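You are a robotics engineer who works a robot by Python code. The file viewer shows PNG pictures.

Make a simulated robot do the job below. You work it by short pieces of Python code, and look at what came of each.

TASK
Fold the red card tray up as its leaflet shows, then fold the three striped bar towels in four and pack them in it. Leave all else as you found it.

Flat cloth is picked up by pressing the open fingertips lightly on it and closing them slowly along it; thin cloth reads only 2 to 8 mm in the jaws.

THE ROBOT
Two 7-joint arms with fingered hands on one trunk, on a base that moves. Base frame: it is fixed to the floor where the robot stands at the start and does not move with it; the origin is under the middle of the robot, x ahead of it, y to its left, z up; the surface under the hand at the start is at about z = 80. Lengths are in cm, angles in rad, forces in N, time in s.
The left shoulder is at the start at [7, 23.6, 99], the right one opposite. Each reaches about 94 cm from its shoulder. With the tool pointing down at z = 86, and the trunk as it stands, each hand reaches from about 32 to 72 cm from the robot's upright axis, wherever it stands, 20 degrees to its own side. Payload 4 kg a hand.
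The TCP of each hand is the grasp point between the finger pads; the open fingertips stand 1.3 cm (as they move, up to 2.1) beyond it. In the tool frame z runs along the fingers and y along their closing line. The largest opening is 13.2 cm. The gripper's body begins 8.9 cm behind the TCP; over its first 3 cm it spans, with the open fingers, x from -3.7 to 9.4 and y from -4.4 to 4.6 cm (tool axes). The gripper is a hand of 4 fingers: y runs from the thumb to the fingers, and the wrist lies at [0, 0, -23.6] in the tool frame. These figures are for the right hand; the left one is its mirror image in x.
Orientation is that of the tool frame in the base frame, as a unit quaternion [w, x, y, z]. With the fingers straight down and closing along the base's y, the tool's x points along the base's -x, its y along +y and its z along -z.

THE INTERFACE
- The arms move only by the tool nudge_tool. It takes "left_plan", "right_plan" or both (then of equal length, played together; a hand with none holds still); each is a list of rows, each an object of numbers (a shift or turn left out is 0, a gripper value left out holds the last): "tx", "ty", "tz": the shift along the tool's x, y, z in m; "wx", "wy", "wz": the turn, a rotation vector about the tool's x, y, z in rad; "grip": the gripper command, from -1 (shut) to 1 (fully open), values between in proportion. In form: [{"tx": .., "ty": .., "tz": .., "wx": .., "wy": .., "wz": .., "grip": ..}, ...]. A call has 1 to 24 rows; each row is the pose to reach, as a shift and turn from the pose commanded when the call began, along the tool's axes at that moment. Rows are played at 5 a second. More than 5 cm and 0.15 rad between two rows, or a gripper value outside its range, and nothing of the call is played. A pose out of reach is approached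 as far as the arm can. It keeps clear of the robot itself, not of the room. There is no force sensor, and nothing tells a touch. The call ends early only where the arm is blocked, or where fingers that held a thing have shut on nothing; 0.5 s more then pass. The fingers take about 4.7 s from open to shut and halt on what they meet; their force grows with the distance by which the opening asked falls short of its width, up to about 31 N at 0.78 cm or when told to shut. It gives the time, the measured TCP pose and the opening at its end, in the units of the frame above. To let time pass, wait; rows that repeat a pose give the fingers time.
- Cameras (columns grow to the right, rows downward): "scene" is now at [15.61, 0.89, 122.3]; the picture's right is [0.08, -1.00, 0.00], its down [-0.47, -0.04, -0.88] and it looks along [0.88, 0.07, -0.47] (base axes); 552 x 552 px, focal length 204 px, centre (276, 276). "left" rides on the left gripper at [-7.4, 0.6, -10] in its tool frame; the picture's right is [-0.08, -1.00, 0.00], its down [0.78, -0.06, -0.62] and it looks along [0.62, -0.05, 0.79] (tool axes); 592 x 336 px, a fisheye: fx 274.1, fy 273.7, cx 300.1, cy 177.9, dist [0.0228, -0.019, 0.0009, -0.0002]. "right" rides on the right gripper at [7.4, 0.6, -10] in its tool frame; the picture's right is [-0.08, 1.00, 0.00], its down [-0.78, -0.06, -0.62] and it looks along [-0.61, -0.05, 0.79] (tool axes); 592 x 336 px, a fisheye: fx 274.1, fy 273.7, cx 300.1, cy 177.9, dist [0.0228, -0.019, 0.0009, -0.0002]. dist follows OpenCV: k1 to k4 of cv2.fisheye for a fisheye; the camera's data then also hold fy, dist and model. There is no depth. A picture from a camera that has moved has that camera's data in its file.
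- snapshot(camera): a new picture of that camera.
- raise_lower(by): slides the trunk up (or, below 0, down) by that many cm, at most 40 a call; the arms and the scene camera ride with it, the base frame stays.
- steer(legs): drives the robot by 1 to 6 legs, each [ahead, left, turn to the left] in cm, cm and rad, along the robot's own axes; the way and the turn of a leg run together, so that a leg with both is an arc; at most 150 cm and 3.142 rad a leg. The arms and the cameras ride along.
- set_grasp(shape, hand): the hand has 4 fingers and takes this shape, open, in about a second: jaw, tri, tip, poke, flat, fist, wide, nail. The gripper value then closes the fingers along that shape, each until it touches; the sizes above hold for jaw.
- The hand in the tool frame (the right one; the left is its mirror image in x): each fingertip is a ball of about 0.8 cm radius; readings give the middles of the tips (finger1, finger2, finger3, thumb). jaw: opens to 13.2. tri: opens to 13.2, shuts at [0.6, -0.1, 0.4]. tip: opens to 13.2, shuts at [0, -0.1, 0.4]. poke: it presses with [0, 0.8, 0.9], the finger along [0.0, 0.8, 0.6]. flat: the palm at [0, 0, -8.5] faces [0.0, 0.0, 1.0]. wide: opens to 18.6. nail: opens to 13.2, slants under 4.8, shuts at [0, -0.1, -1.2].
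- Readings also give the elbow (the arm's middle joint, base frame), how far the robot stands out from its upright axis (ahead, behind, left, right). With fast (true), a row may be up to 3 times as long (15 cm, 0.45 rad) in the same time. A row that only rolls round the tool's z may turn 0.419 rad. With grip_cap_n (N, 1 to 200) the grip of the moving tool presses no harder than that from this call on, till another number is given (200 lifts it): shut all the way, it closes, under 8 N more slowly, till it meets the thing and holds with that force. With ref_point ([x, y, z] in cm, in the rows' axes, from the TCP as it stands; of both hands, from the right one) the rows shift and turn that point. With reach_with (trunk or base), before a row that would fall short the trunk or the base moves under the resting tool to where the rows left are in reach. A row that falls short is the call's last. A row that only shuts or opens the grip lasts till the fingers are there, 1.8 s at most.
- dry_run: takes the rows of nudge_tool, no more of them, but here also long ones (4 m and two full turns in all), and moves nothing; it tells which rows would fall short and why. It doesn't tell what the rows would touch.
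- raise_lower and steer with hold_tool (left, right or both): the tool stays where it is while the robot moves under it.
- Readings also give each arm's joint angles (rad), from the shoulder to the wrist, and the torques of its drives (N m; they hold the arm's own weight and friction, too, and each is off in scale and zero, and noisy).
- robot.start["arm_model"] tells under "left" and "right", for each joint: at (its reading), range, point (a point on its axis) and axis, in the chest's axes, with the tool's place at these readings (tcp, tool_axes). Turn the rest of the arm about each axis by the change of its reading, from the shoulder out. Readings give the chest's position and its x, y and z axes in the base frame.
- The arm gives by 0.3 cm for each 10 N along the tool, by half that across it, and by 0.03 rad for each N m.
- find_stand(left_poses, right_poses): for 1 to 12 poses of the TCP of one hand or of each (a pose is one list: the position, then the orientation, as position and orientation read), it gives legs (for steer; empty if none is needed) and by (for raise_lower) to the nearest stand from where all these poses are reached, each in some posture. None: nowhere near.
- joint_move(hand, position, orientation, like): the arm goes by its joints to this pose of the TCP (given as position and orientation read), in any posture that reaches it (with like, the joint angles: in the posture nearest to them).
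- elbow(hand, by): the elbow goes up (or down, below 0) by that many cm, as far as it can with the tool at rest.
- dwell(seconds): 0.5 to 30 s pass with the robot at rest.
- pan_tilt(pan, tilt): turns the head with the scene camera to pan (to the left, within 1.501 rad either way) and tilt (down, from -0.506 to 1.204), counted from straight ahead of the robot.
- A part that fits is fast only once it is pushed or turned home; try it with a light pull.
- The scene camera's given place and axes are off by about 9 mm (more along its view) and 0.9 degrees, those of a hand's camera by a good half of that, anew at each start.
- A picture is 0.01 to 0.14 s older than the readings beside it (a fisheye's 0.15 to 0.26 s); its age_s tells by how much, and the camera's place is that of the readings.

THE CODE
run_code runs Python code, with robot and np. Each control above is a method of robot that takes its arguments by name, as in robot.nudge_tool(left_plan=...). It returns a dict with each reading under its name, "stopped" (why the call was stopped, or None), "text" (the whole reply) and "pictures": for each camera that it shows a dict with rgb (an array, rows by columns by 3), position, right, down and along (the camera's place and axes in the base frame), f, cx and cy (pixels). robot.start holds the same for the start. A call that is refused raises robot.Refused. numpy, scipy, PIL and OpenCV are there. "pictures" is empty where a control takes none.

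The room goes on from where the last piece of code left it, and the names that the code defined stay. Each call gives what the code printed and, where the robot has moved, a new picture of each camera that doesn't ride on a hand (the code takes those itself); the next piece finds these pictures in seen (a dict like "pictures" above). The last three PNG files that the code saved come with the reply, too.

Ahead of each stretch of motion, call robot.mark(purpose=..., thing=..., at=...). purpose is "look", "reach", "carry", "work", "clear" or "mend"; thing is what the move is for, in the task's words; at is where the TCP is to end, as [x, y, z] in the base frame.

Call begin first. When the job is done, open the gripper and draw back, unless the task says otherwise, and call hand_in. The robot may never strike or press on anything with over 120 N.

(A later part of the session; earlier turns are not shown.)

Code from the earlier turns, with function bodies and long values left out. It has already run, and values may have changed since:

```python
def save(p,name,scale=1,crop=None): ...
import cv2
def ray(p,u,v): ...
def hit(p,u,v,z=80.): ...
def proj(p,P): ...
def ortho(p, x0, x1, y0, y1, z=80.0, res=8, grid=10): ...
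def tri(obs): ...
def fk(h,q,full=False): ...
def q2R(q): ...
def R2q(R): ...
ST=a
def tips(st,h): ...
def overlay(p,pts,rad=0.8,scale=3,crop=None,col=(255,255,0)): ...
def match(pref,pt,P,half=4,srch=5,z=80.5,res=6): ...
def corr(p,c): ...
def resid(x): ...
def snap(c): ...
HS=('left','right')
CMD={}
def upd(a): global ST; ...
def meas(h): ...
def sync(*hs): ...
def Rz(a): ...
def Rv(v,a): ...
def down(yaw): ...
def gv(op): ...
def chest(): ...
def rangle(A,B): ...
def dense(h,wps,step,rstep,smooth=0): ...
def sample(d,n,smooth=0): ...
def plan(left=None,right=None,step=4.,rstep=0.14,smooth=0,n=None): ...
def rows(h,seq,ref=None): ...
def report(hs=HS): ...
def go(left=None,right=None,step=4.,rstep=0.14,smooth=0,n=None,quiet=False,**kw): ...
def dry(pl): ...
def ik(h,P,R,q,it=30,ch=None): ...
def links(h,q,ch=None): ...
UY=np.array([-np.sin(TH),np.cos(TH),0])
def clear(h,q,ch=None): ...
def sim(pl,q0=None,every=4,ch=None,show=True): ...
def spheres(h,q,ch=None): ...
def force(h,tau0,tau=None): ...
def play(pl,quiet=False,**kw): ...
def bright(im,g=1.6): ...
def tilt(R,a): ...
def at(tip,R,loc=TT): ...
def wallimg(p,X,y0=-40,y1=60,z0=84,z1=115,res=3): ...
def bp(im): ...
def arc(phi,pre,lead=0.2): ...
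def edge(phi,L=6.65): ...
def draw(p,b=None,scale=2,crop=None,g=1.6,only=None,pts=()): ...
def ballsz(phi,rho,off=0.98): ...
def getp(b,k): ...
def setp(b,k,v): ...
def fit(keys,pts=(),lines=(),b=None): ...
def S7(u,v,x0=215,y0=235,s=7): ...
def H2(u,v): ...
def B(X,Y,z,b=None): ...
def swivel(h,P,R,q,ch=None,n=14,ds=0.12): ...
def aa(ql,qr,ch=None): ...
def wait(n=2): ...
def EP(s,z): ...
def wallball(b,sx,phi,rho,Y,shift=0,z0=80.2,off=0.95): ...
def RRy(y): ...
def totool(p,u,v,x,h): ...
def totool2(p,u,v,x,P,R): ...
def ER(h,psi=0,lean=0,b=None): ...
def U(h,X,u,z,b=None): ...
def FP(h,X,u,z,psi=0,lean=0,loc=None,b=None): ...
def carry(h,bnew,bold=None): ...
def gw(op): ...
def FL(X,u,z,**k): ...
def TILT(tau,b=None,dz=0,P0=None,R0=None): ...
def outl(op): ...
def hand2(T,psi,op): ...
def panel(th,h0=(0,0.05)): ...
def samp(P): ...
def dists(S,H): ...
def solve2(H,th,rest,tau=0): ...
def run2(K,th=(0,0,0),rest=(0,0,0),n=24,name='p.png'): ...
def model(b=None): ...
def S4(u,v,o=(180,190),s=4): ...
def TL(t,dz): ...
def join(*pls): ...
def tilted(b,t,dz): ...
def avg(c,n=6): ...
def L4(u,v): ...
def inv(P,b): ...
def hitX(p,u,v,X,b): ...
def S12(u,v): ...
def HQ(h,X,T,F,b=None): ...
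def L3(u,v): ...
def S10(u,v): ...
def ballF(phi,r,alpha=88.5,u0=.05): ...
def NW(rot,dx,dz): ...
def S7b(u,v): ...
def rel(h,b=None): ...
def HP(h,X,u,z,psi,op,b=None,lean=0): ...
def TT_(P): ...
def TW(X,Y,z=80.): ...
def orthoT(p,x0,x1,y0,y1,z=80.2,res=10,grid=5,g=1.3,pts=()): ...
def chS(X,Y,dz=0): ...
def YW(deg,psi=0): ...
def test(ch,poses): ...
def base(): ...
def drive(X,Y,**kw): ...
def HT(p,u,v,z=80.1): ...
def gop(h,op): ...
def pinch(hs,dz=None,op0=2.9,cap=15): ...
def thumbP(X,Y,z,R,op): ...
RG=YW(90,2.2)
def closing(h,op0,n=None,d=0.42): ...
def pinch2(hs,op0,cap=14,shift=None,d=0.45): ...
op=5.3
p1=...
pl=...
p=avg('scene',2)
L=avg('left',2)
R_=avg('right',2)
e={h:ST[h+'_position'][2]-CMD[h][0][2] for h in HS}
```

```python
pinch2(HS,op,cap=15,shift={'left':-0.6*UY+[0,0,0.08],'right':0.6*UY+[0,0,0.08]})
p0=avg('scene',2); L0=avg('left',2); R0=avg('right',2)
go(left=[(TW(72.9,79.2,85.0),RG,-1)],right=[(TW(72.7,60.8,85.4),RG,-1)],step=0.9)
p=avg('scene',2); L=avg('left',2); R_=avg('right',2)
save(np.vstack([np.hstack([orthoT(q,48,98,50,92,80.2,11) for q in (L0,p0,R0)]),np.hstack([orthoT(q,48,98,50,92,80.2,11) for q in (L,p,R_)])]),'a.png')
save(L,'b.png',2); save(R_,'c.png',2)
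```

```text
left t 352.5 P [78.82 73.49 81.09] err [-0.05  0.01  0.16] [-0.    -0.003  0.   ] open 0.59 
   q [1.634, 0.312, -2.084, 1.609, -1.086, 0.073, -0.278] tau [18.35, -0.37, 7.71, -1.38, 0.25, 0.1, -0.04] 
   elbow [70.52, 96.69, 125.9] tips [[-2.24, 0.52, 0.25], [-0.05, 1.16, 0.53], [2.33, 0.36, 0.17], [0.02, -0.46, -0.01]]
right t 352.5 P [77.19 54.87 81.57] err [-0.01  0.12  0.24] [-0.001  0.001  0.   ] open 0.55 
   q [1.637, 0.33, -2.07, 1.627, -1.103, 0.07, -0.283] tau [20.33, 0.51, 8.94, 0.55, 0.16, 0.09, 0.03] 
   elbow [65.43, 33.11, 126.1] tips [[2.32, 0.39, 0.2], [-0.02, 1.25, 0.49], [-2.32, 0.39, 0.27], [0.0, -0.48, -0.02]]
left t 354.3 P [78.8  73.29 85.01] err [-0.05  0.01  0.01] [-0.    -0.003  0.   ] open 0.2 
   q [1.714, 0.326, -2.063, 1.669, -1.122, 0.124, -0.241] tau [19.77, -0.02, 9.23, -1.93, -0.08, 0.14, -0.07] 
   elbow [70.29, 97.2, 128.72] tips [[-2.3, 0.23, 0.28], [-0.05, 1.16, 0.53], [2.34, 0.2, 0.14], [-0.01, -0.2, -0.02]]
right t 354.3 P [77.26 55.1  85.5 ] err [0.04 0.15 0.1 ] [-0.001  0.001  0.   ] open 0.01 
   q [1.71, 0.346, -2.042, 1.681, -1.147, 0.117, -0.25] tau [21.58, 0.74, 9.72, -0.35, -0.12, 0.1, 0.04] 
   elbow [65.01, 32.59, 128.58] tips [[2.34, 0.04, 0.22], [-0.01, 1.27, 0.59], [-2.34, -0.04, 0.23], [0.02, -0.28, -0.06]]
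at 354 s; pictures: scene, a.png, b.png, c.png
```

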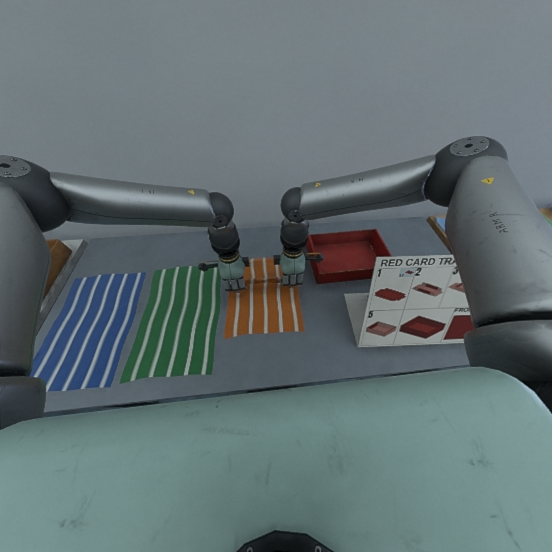

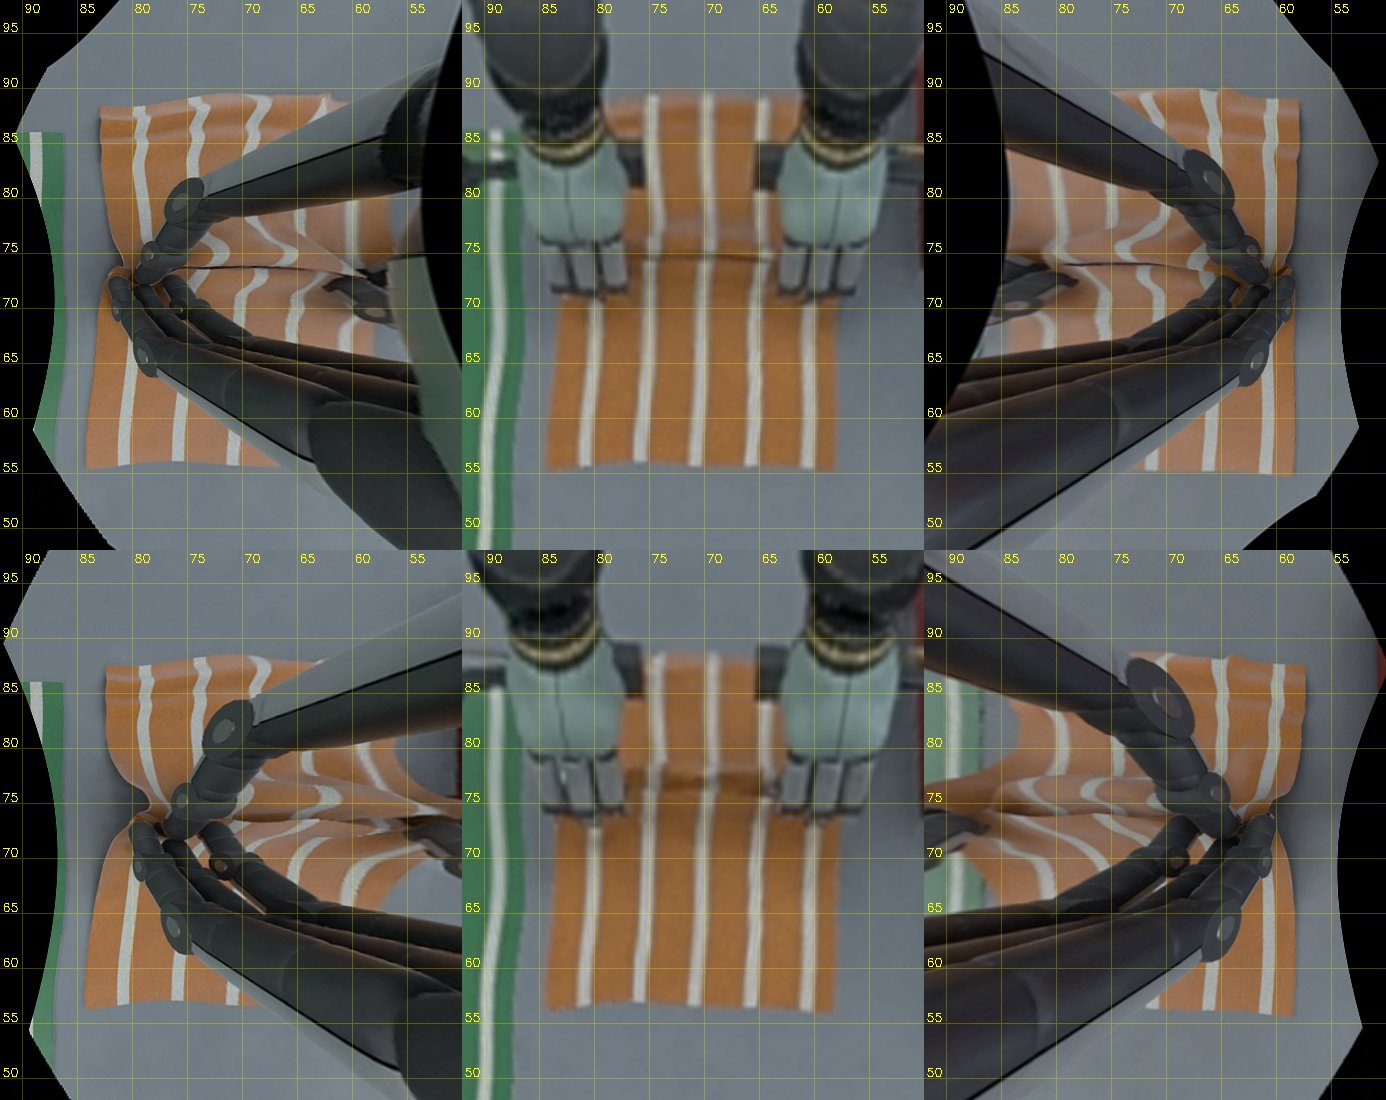

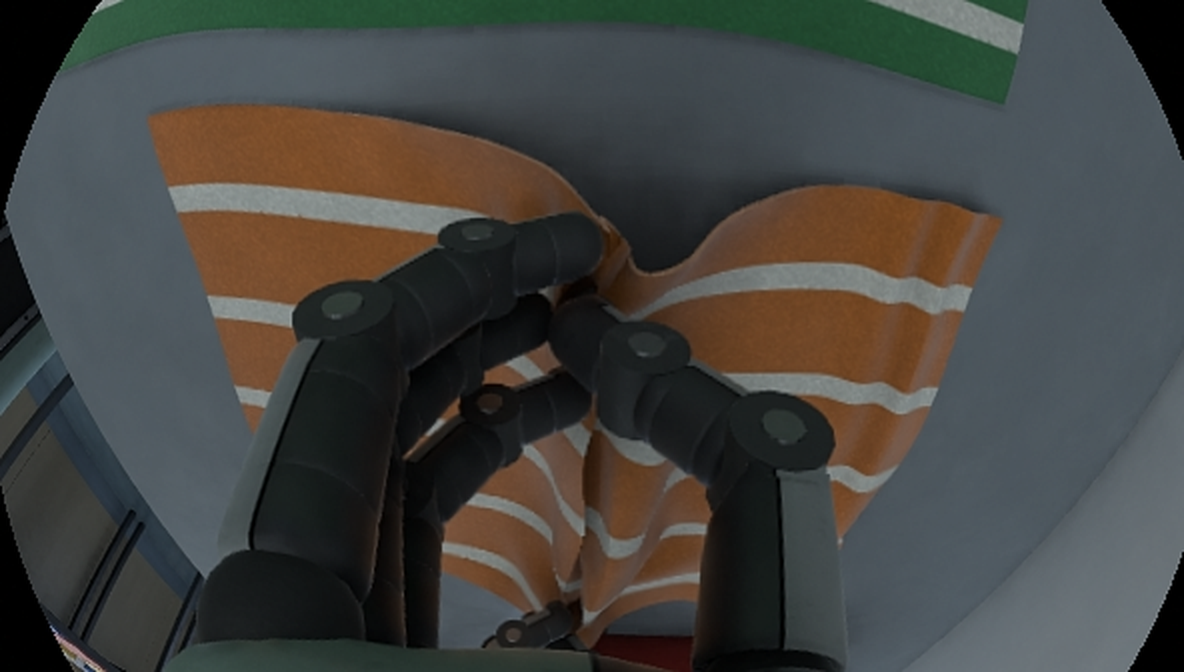

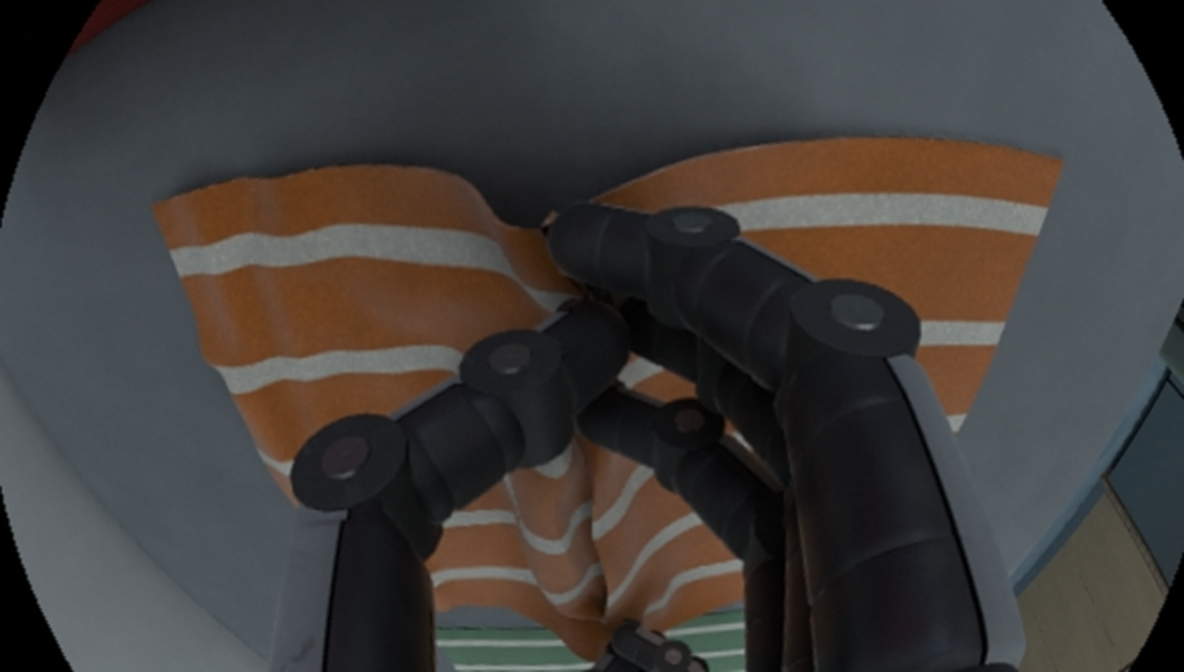

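```python
def pair(Xc,Yc,z,ang,half,psi=2.2,dzr=0.4,g=-1,yaw0=90):
    a=np.radians(ang); d=np.array([-np.sin(a),np.cos(a)])*half
    R=YW(yaw0+ang,psi)
    return (TW(Xc+d[0],Yc+d[1],z),R,g),(TW(Xc-d[0],Yc-d[1],z+dzr),R,g)
def pplan(seq,**kw):
    Wl=[];Wr=[]
    for s in seq:
        sp=s[5:] ; l,r=pair(*s[:5]); Wl.append(l+tuple(sp)); Wr.append(r+tuple(sp))
    return plan(left=Wl,right=Wr,**kw)
print(robot.start['arm_model']['left'].keys() if isinstance(robot.start['arm_model']['left'],dict) else '')
try: print([j['range'] for j in robot.start['arm_model']['left']['joints']])
except Exception as ex: print(ex)
for sgn in (1,-1):
    print('--- sgn',sgn)
    Y0=68+sgn*9
    seq=[(72.8,70,97,0,9.2),(72,70,103,0,9.2)]+[(72-3*i/6,70+(Y0-70)*i/6,103,sgn*15*i,9.2) for i in range(1,7)]+[(69,Y0-sgn*2,99,sgn*90,9.2),(69,Y0-sgn*19,82.5,sgn*90,9.6)]
    pl=pplan(seq,step=3); sim(pl,every=7)
```

```text
dict_keys(['at', 'range', 'point', 'axis', 'slides', 'tcp', 'tool_axes'])
'joints'
--- sgn 1
6 left [ 2.01  0.42 -1.88  1.84 -1.35  0.39 -0.05] e0.000 elbow [ 67. 100. 139.] clr [34.8 32.7 30.2]
6 right [ 2.02  0.37 -1.9   1.73 -1.36  0.42 -0.36] e0.000 elbow [ 62.  32. 139.] clr [15.  30.4 30.6]
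13 left [ 1.97  0.52 -1.71  2.19 -1.38  0.33  1.21] e0.000 elbow [ 67. 104. 137.] clr [34.1 42.  30.2]
13 right [ 2.06  0.01 -2.06  1.36 -1.25  0.58 -1.35] e0.000 elbow [ 64.  44. 140.] clr [26.4 21.7 30.6]
20 left [ 1.79  0.25 -1.77  2.11 -1.3   0.1   1.85] e0.000 elbow [ 70.  94. 132.] clr [25.  39.6 22.1]
20 right [ 1.97 -0.03 -2.18  1.39 -1.06  0.49 -1.73] e0.000 elbow [ 65.  45. 137.] clr [24.2 20.5 22.5]
26 left [ 1.56 -0.16 -1.93  1.63 -1.18 -0.05  1.79] e0.000 elbow [ 69.  80. 124.] clr [11.8 39.6  9.7]
26 right [ 1.8   0.21 -2.36  1.49 -0.89  0.27 -1.86] e0.000 elbow [ 66.  37. 131.] clr [13.9 20.2 10.1]
rows 27 min leaflet/wall/table {'left': [11.8, 30.5, 9.7], 'right': [11.9, 20.2, 10.1]} arm-arm 3.2 ikerr 0.000
--- sgn -1
6 left [ 2.02  0.34 -1.92  1.73 -1.33  0.43 -0.34] e0.000 elbow [ 68.  98. 139.] clr [33.8 30.5 30.2]
6 right [ 2.01  0.45 -1.86  1.85 -1.38  0.39 -0.07] e0.000 elbow [ 61.  30. 138.] clr [12.1 32.7 30.6]
13 left [ 2.06 -0.09 -2.09  1.28 -1.21  0.63 -1.32] e0.000 elbow [ 67.  83. 140.] clr [24.8 21.7 30.2]
13 right [ 1.98  0.62 -1.72  2.23 -1.4   0.34  1.14] e0.000 elbow [ 59.  25. 137.] clr [13.7 42.  30.6]
20 left [ 1.96 -0.16 -2.22  1.27 -1.03  0.56 -1.69] e0.000 elbow [ 68.  81. 137.] clr [22.4 20.5 22.1]
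20 right [ 1.8   0.39 -1.77  2.2  -1.32  0.1   1.8 ] e0.000 elbow [ 64.  31. 132.] clr [18.7 40.8 22.5]
26 left [ 1.79  0.09 -2.37  1.43 -0.86  0.31 -1.78] e0.000 elbow [ 71.  89. 131.] clr [32.4 20.2  9.7]
26 right [ 1.55 -0.03 -1.91  1.78 -1.2  -0.09  1.79] e0.000 elbow [ 67.  45. 124.] clr [12.9 38.7 10.1]
rows 27 min leaflet/wall/table {'left': [18.8, 20.2, 9.7], 'right': [10.5, 30.5, 10.1]} arm-arm 2.4 ikerr 0.000
at 354 s; pictures: none, as the robot has not moved
```

```python
print(robot.start['arm_model']['left']['range']); print(robot.start['arm_model']['right']['range'])
robot.mark(purpose='work',thing='orange striped bar towel (lift so both halves hang)',at=TW(72,70,103).tolist())
pl=pplan([(72.8,70,97,0,9.2),(72.3,70,102.5,0,9.2)],step=1.6)
play(pl)
p=avg('scene',2); L=avg('left',2); R_=avg('right',2)
save(L,'b.png',2); save(R_,'c.png',2); save(bright(p,1.3),'a.png',6,(190,170,340,340))
```

```text
[[-1.15192, 2.96706], [-0.40143, 2.56563], [-2.56563, 2.56563], [0.03491, 2.51327], [-1.46608, 1.46608], [-2.00713, 2.00713], [-3.00197, 3.00197]]
[[-1.15192, 2.96706], [-0.40143, 2.56563], [-2.56563, 2.56563], [0.03491, 2.51327], [-1.46608, 1.46608], [-2.00713, 2.00713], [-3.00197, 3.00197]]
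>> ['stopped in row 9 (right hand): the held thing left the tool; the commanded pose is now the measured one']
STOPPED stopped in row 9 (right hand): the held thing left the tool; the commanded pose is now the measured one
left t 356.4 P [78.5  73.23 97.74] err [ 0.25 -0.1  -4.76] [-0.    -0.003  0.   ] open 0.06 
   q [1.974, 0.361, -2.005, 1.782, -1.22, 0.34, -0.18] tau [18.73, 0.51, 8.88, -3.0, -0.08, 0.14, -0.08] 
   elbow [68.0, 98.49, 137.41] tips [[-2.36, 0.15, 0.18], [-0.06, 1.28, 0.56], [2.29, 0.05, 0.26], [-0.01, -0.2, -0.02]]
right t 356.4 P [77.19 55.02 98.11] err [ 0.37  0.04 -4.79] [-0.004 -0.001  0.   ] open 0.0 
   q [1.976, 0.374, -1.997, 1.78, -1.239, 0.344, -0.195] tau [20.89, 0.76, 9.72, -1.9, -0.09, 0.04, 0.04] 
   elbow [62.69, 32.0, 137.4] tips [[2.27, 0.0, 0.26], [-0.01, 1.13, 0.8], [-2.25, 0.0, 0.3], [-0.03, 0.04, -0.11]]
at 357 s; pictures: scene, b.png, c.png, a.png
```

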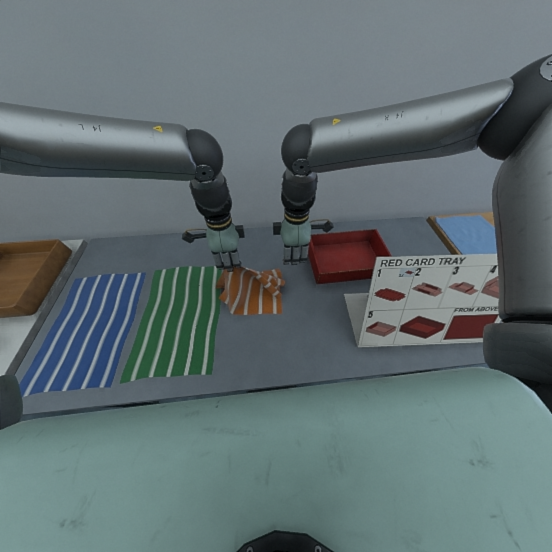

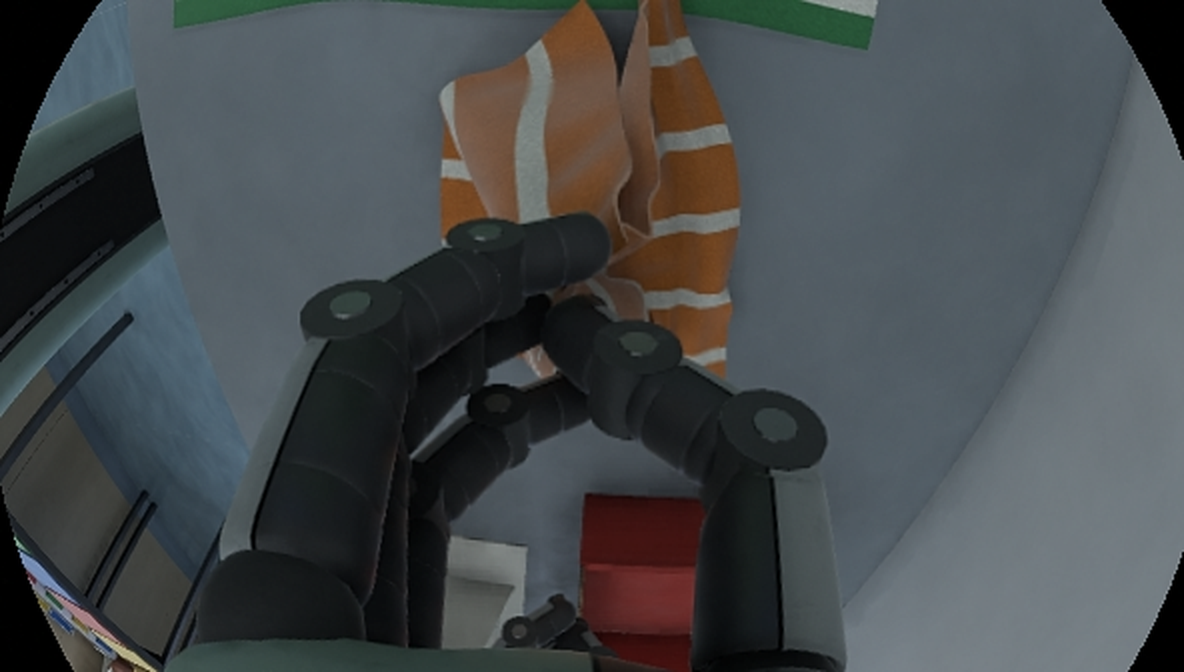

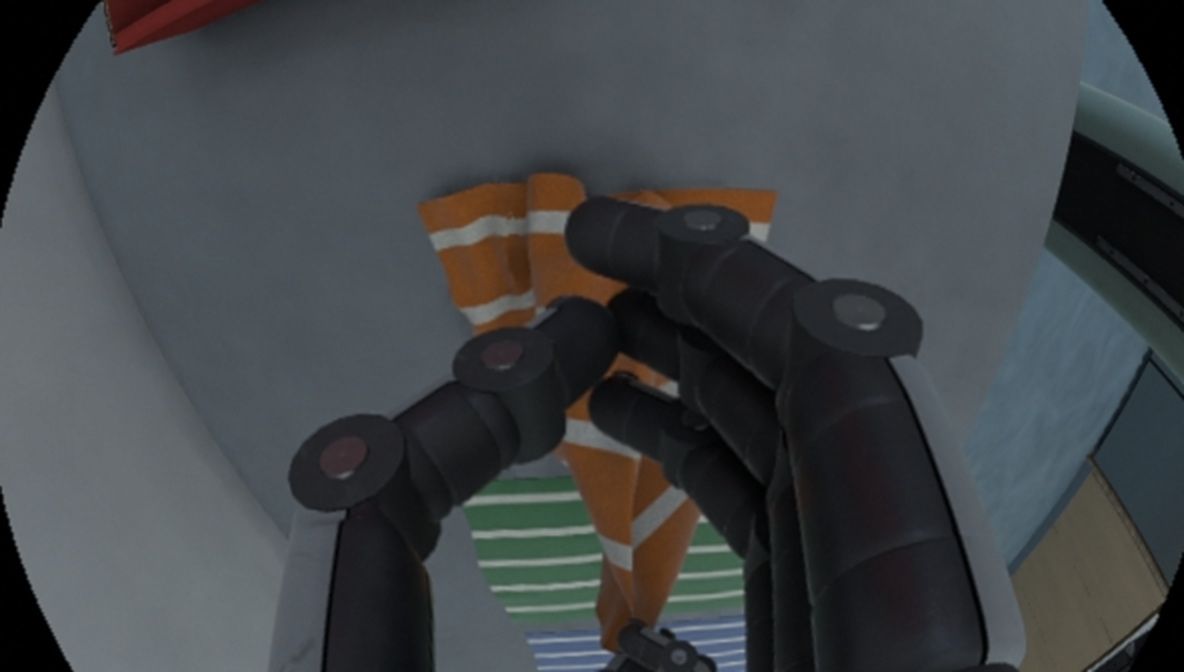

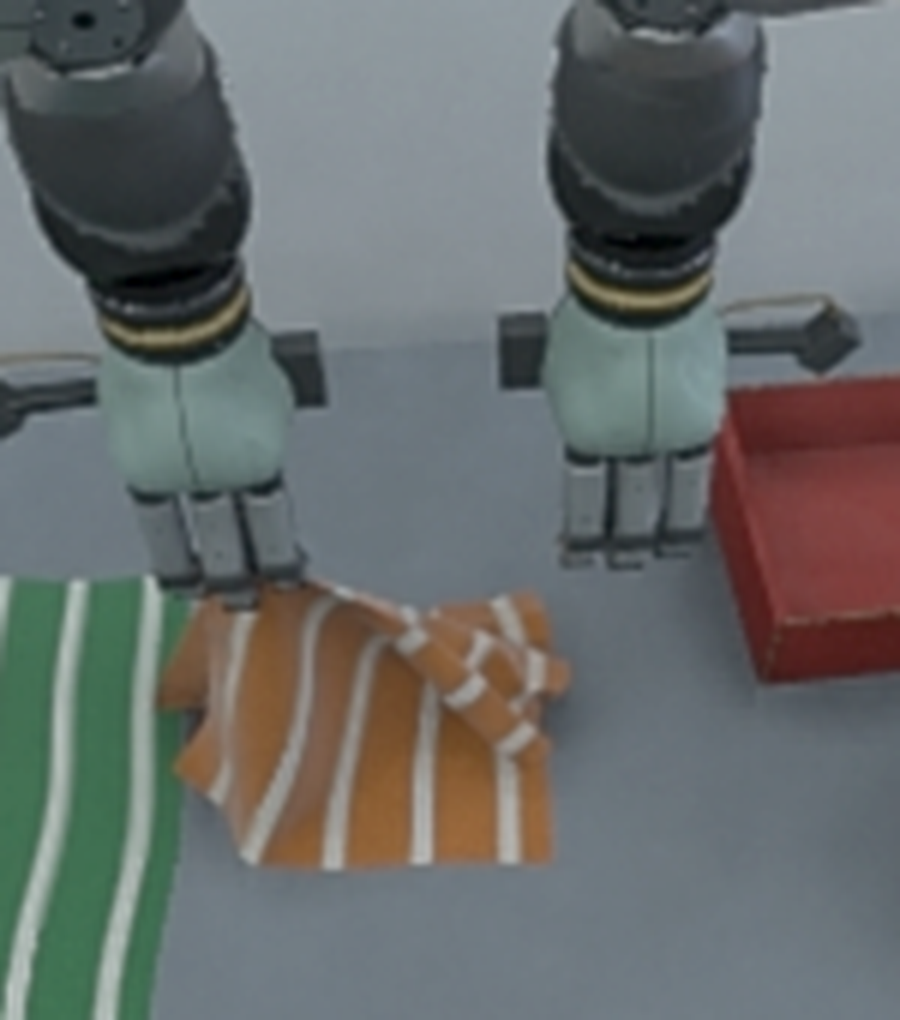

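```python
sync()
CMD['left']=(CMD['left'][0],RG); CMD['right']=(CMD['right'][0],RG)
robot.mark(purpose='mend',thing='orange striped bar towel (regrip right end of the mid-line)',at=TW(71,60,93).tolist())
go(right=[(TW(71.5,60,93.5),RG,gop('right',5.0))],n=5)
p=avg('scene',4); L=avg('left',3); R_=avg('right',3)
save(bright(R_,1.5),'c.png',2); save(bright(p,1.3),'a.png',10,(205,240,305,330))
save(np.hstack([cv2.resize(bright(L0,1.5)[60:300,200:400],None,fx=4,fy=4,interpolation=cv2.INTER_CUBIC),cv2.resize(bright(R0,1.8)[60:300,200:400],None,fx=4,fy=4,interpolation=cv2.INTER_CUBIC)]),'b.png')
```

```text
right t 359.2 P [76.06 54.19 93.5 ] err [ 0.1  -0.06  0.  ] [-0.003 -0.     0.   ] open 4.18 
   q [1.897, 0.4, -2.028, 1.819, -1.194, 0.244, -0.182] tau [21.25, 1.25, 9.89, -1.06, 0.04, 0.05, 0.05] 
   elbow [63.19, 31.01, 134.7] tips [[2.29, 2.93, 0.54], [0.05, 2.82, 0.51], [-2.26, 2.82, 0.54], [0.01, -3.01, 0.3]]
at 359 s; pictures: scene, c.png, a.png, b.png
```

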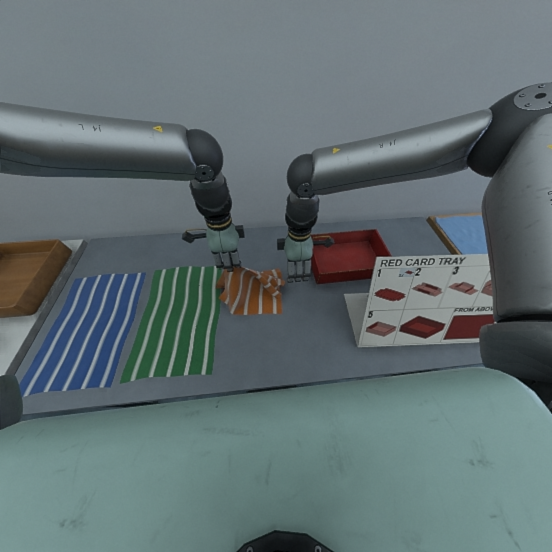

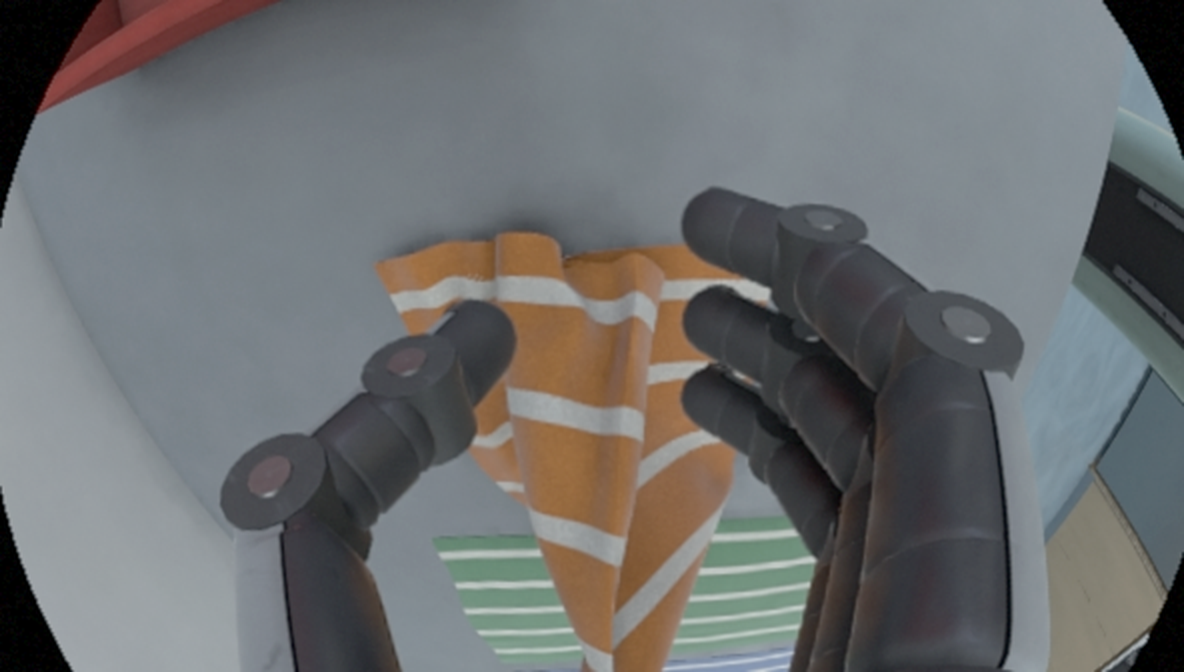

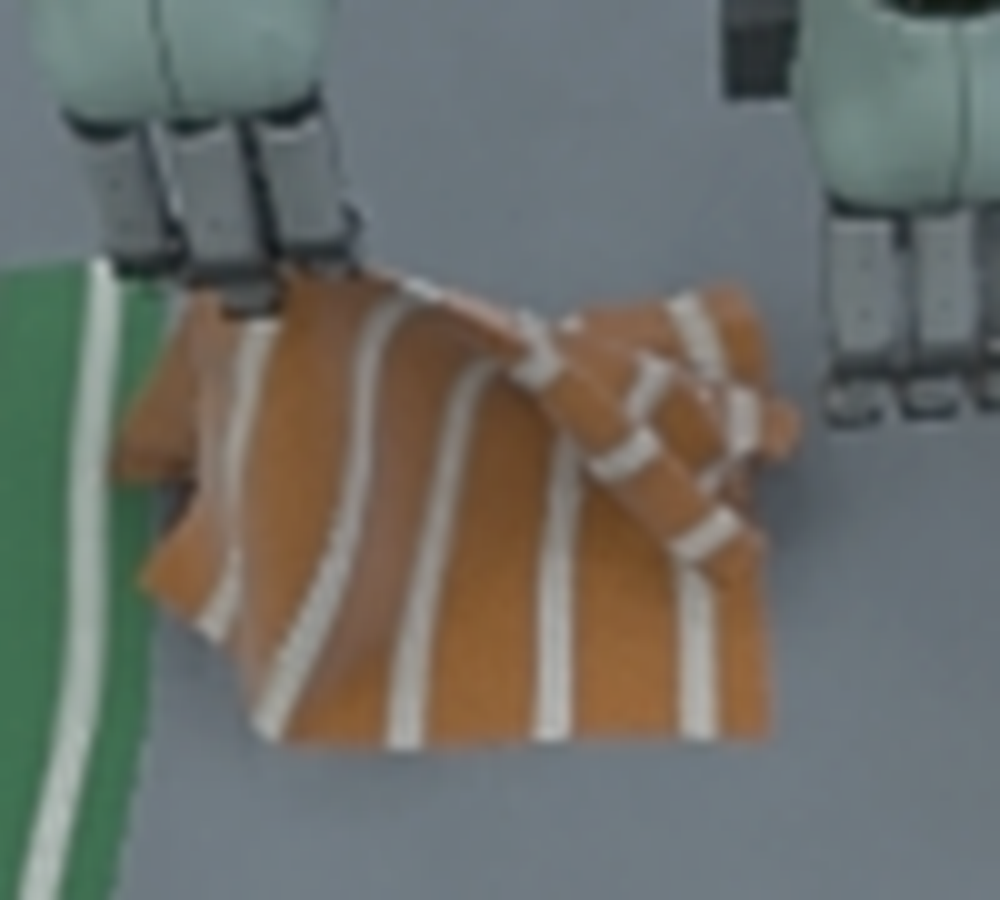

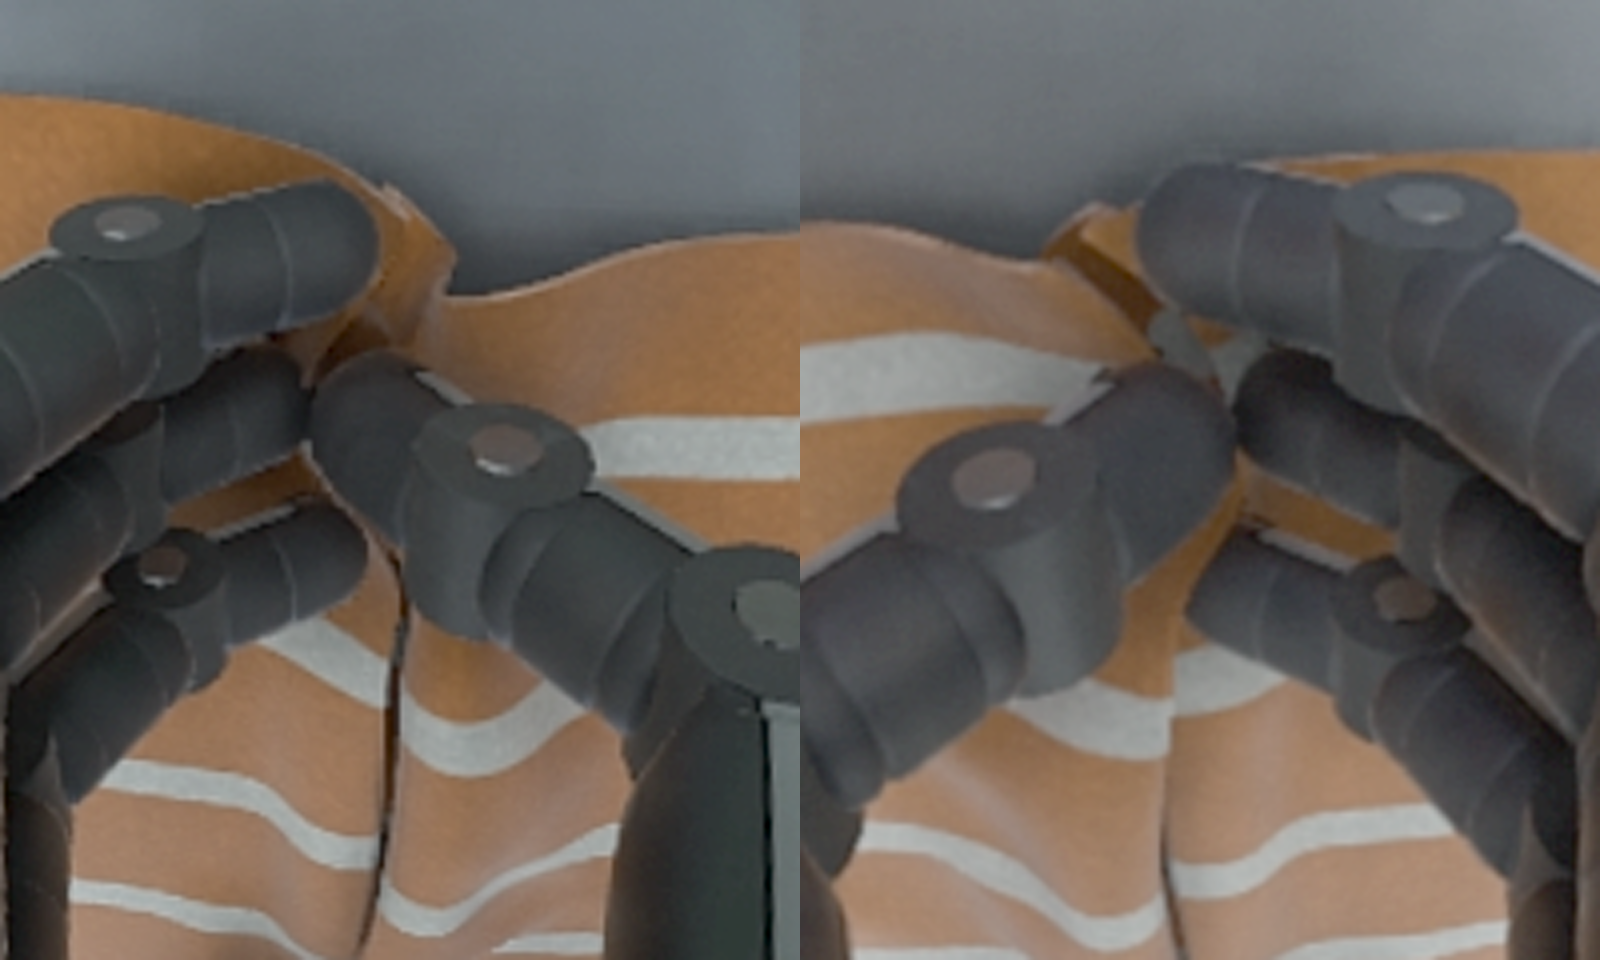

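```python
R1_=R_; p1_=p
save(bright(R_,1.3),'a.png',6,(175,100,395,240))
save(orthoT(R_,56,88,54,72,80.2,30,grid=1,g=1.3),'b.png')
save(orthoT(p,56,88,54,72,80.2,30,grid=1,g=1.3),'c.png')
print(TT_(np.array(R_['position'])),R_['position'],TT_(np.array(p['position'])),p['position'])
```

```text
[71.13000171 53.15844092] [ 75.05588919  47.45429888 103.06141105] [34.40380561 69.95204697] [ 39.74993098  67.05858411 146.29713599]
at 359 s; pictures: a.png, b.png, c.png
```

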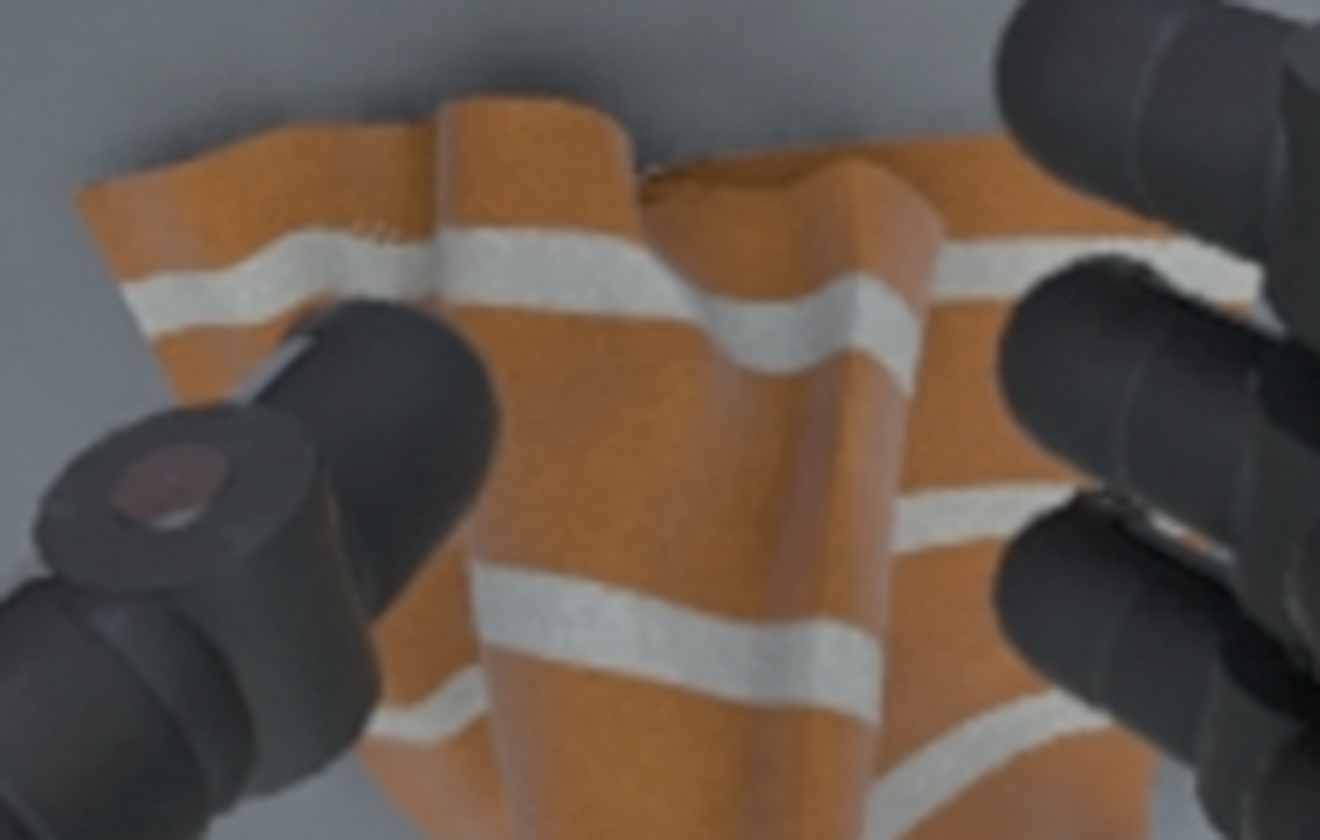

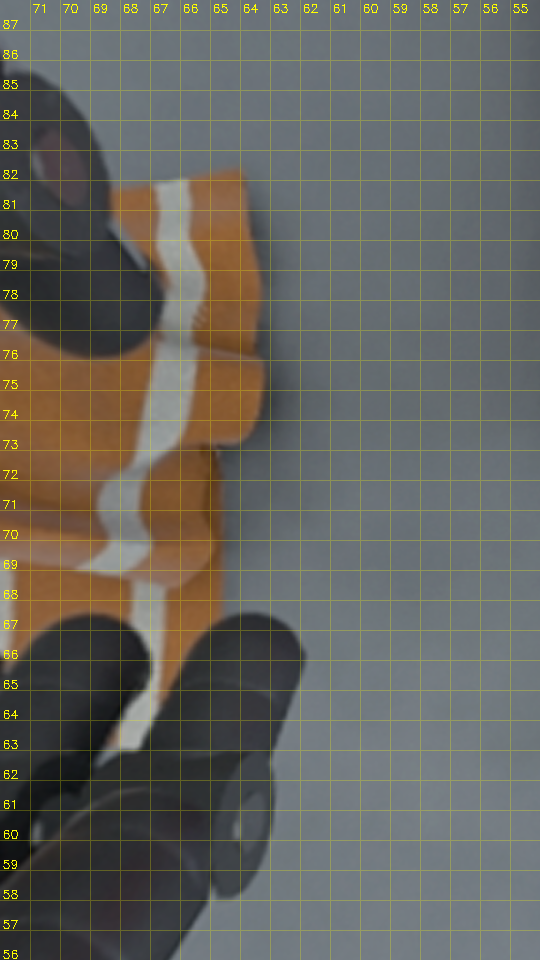

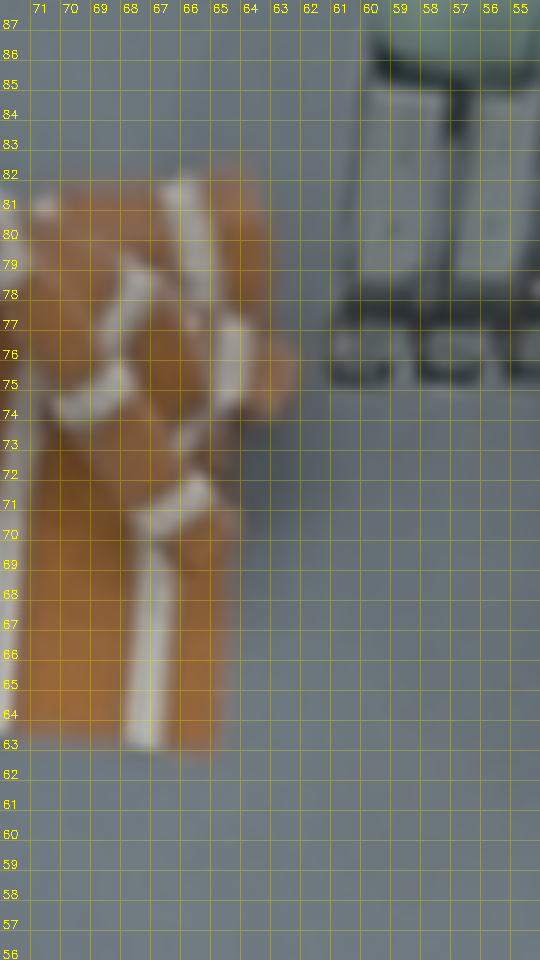

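```python
RF=YW(90,-6)
def fingP(X,Y,z,R,op): return TW(X,Y,z)-R@np.array([0,(op/2+0.82),0.5])
o=1.6
robot.mark(purpose='mend',thing='orange striped bar towel (draw the right side flat)',at=TW(53,63,81.5).tolist())
pl=plan(right=[(fingP(64.0,66.5,86.5,RF,o),RF,gop('right',o),2.2),(fingP(64.3,67.4,82.2,RF,o),RF,gop('right',o),1.4),(fingP(64.3,67.4,80.95,RF,o),RF,gop('right',o),0.7)])
sim(pl,show=False); play(pl)
R_=avg('right',2); save(bright(R_,1.4),'c.png',2)
```

```text
rows 10 min leaflet/wall/table {'right': [11.3, 33.6, 8.8]} arm-arm 5.1 ikerr 0.000
right t 361.8 P [70.99 62.07 81.75] err [0.08 0.01 0.13] [-0.004  0.     0.001] open 1.78 
   q [1.667, 0.183, -2.098, 1.885, -1.07, -0.168, 0.089] tau [17.82, 2.03, 8.1, 0.89, 0.16, -0.3, 0.06] 
   elbow [66.6, 38.01, 127.2] tips [[2.27, 1.62, 0.53], [0.02, 1.6, 0.5], [-2.33, 1.57, 0.48], [0.0, -1.77, 0.28]]
at 362 s; pictures: scene, c.png
```

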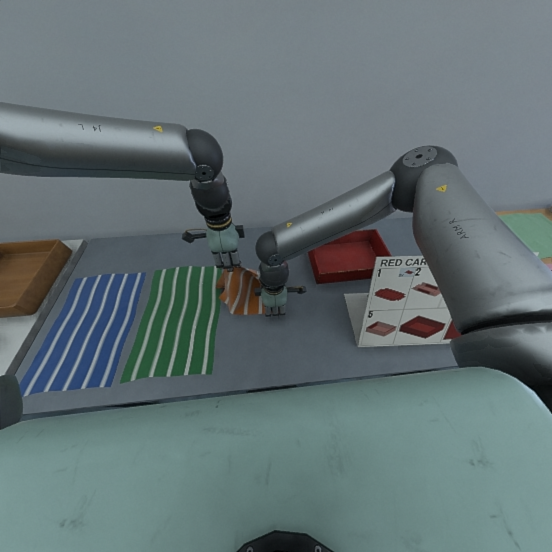

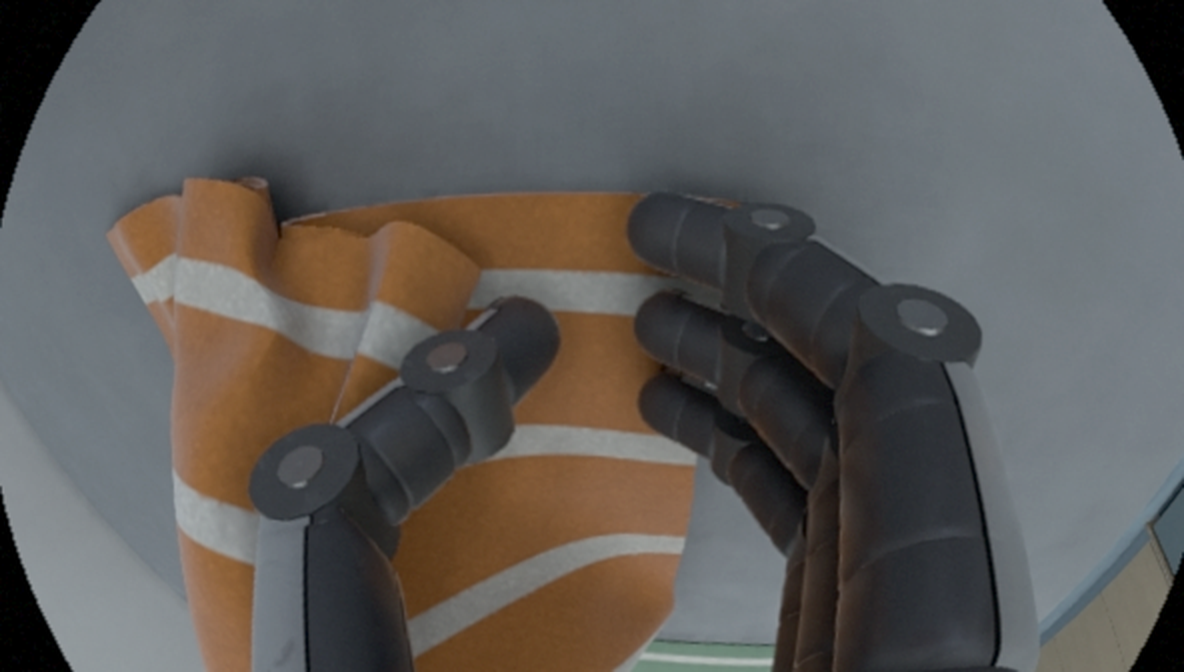

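```python
pl=plan(right=[(fingP(63.5,67.1,80.8,RF,o),RF,gop('right',o),0.6),(fingP(51.5,63,80.8,RF,o),RF,gop('right',o),1.2)],
        left=[(TW(72,79.4,96),RG,-1),(TW(68.5,81.3,85.5),RG,-1)])
sim(pl,show=False); play(pl)
p=avg('scene',3); L=avg('left',2); R_=avg('right',2)
save(np.hstack([orthoT(q,45,90,52,95,80.2,12) for q in (L,p,R_)]),'a.png')
save(L,'b.png',2); save(bright(R_,1.3),'c.png',2)
```

```text
rows 13 min leaflet/wall/table {'left': [33.9, 31.1, 12.7], 'right': [11.5, 38.8, 8.6]} arm-arm 5.8 ikerr 0.000
left t 365.6 P [74.71 75.68 85.49] err [ 0.08 -0.04 -0.01] [-0.    -0.003  0.   ] open 0.0 
   q [1.772, 0.401, -2.117, 1.868, -1.077, 0.079, -0.145] tau [18.56, 0.16, 8.85, -1.49, -0.07, 0.08, -0.06] 
   elbow [69.5, 99.89, 130.4] tips [[-2.29, -0.13, 0.2], [-0.05, 1.31, 0.76], [2.28, -0.18, 0.18], [0.0, 0.1, -0.1]]
right t 365.6 P [58.   58.74 81.78] err [0.19 0.07 0.31] [-0.002 -0.003  0.   ] open 1.7 
   q [1.641, 0.211, -2.143, 2.299, -1.141, -0.403, 0.438] tau [12.49, 1.53, 5.12, 3.06, 0.12, 0.46, 0.01] 
   elbow [66.39, 37.0, 126.1] tips [[2.24, 1.67, 0.49], [0.02, 1.6, 0.5], [-2.33, 1.57, 0.48], [0.0, -1.77, 0.28]]
at 366 s; pictures: scene, a.png, b.png, c.png
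```

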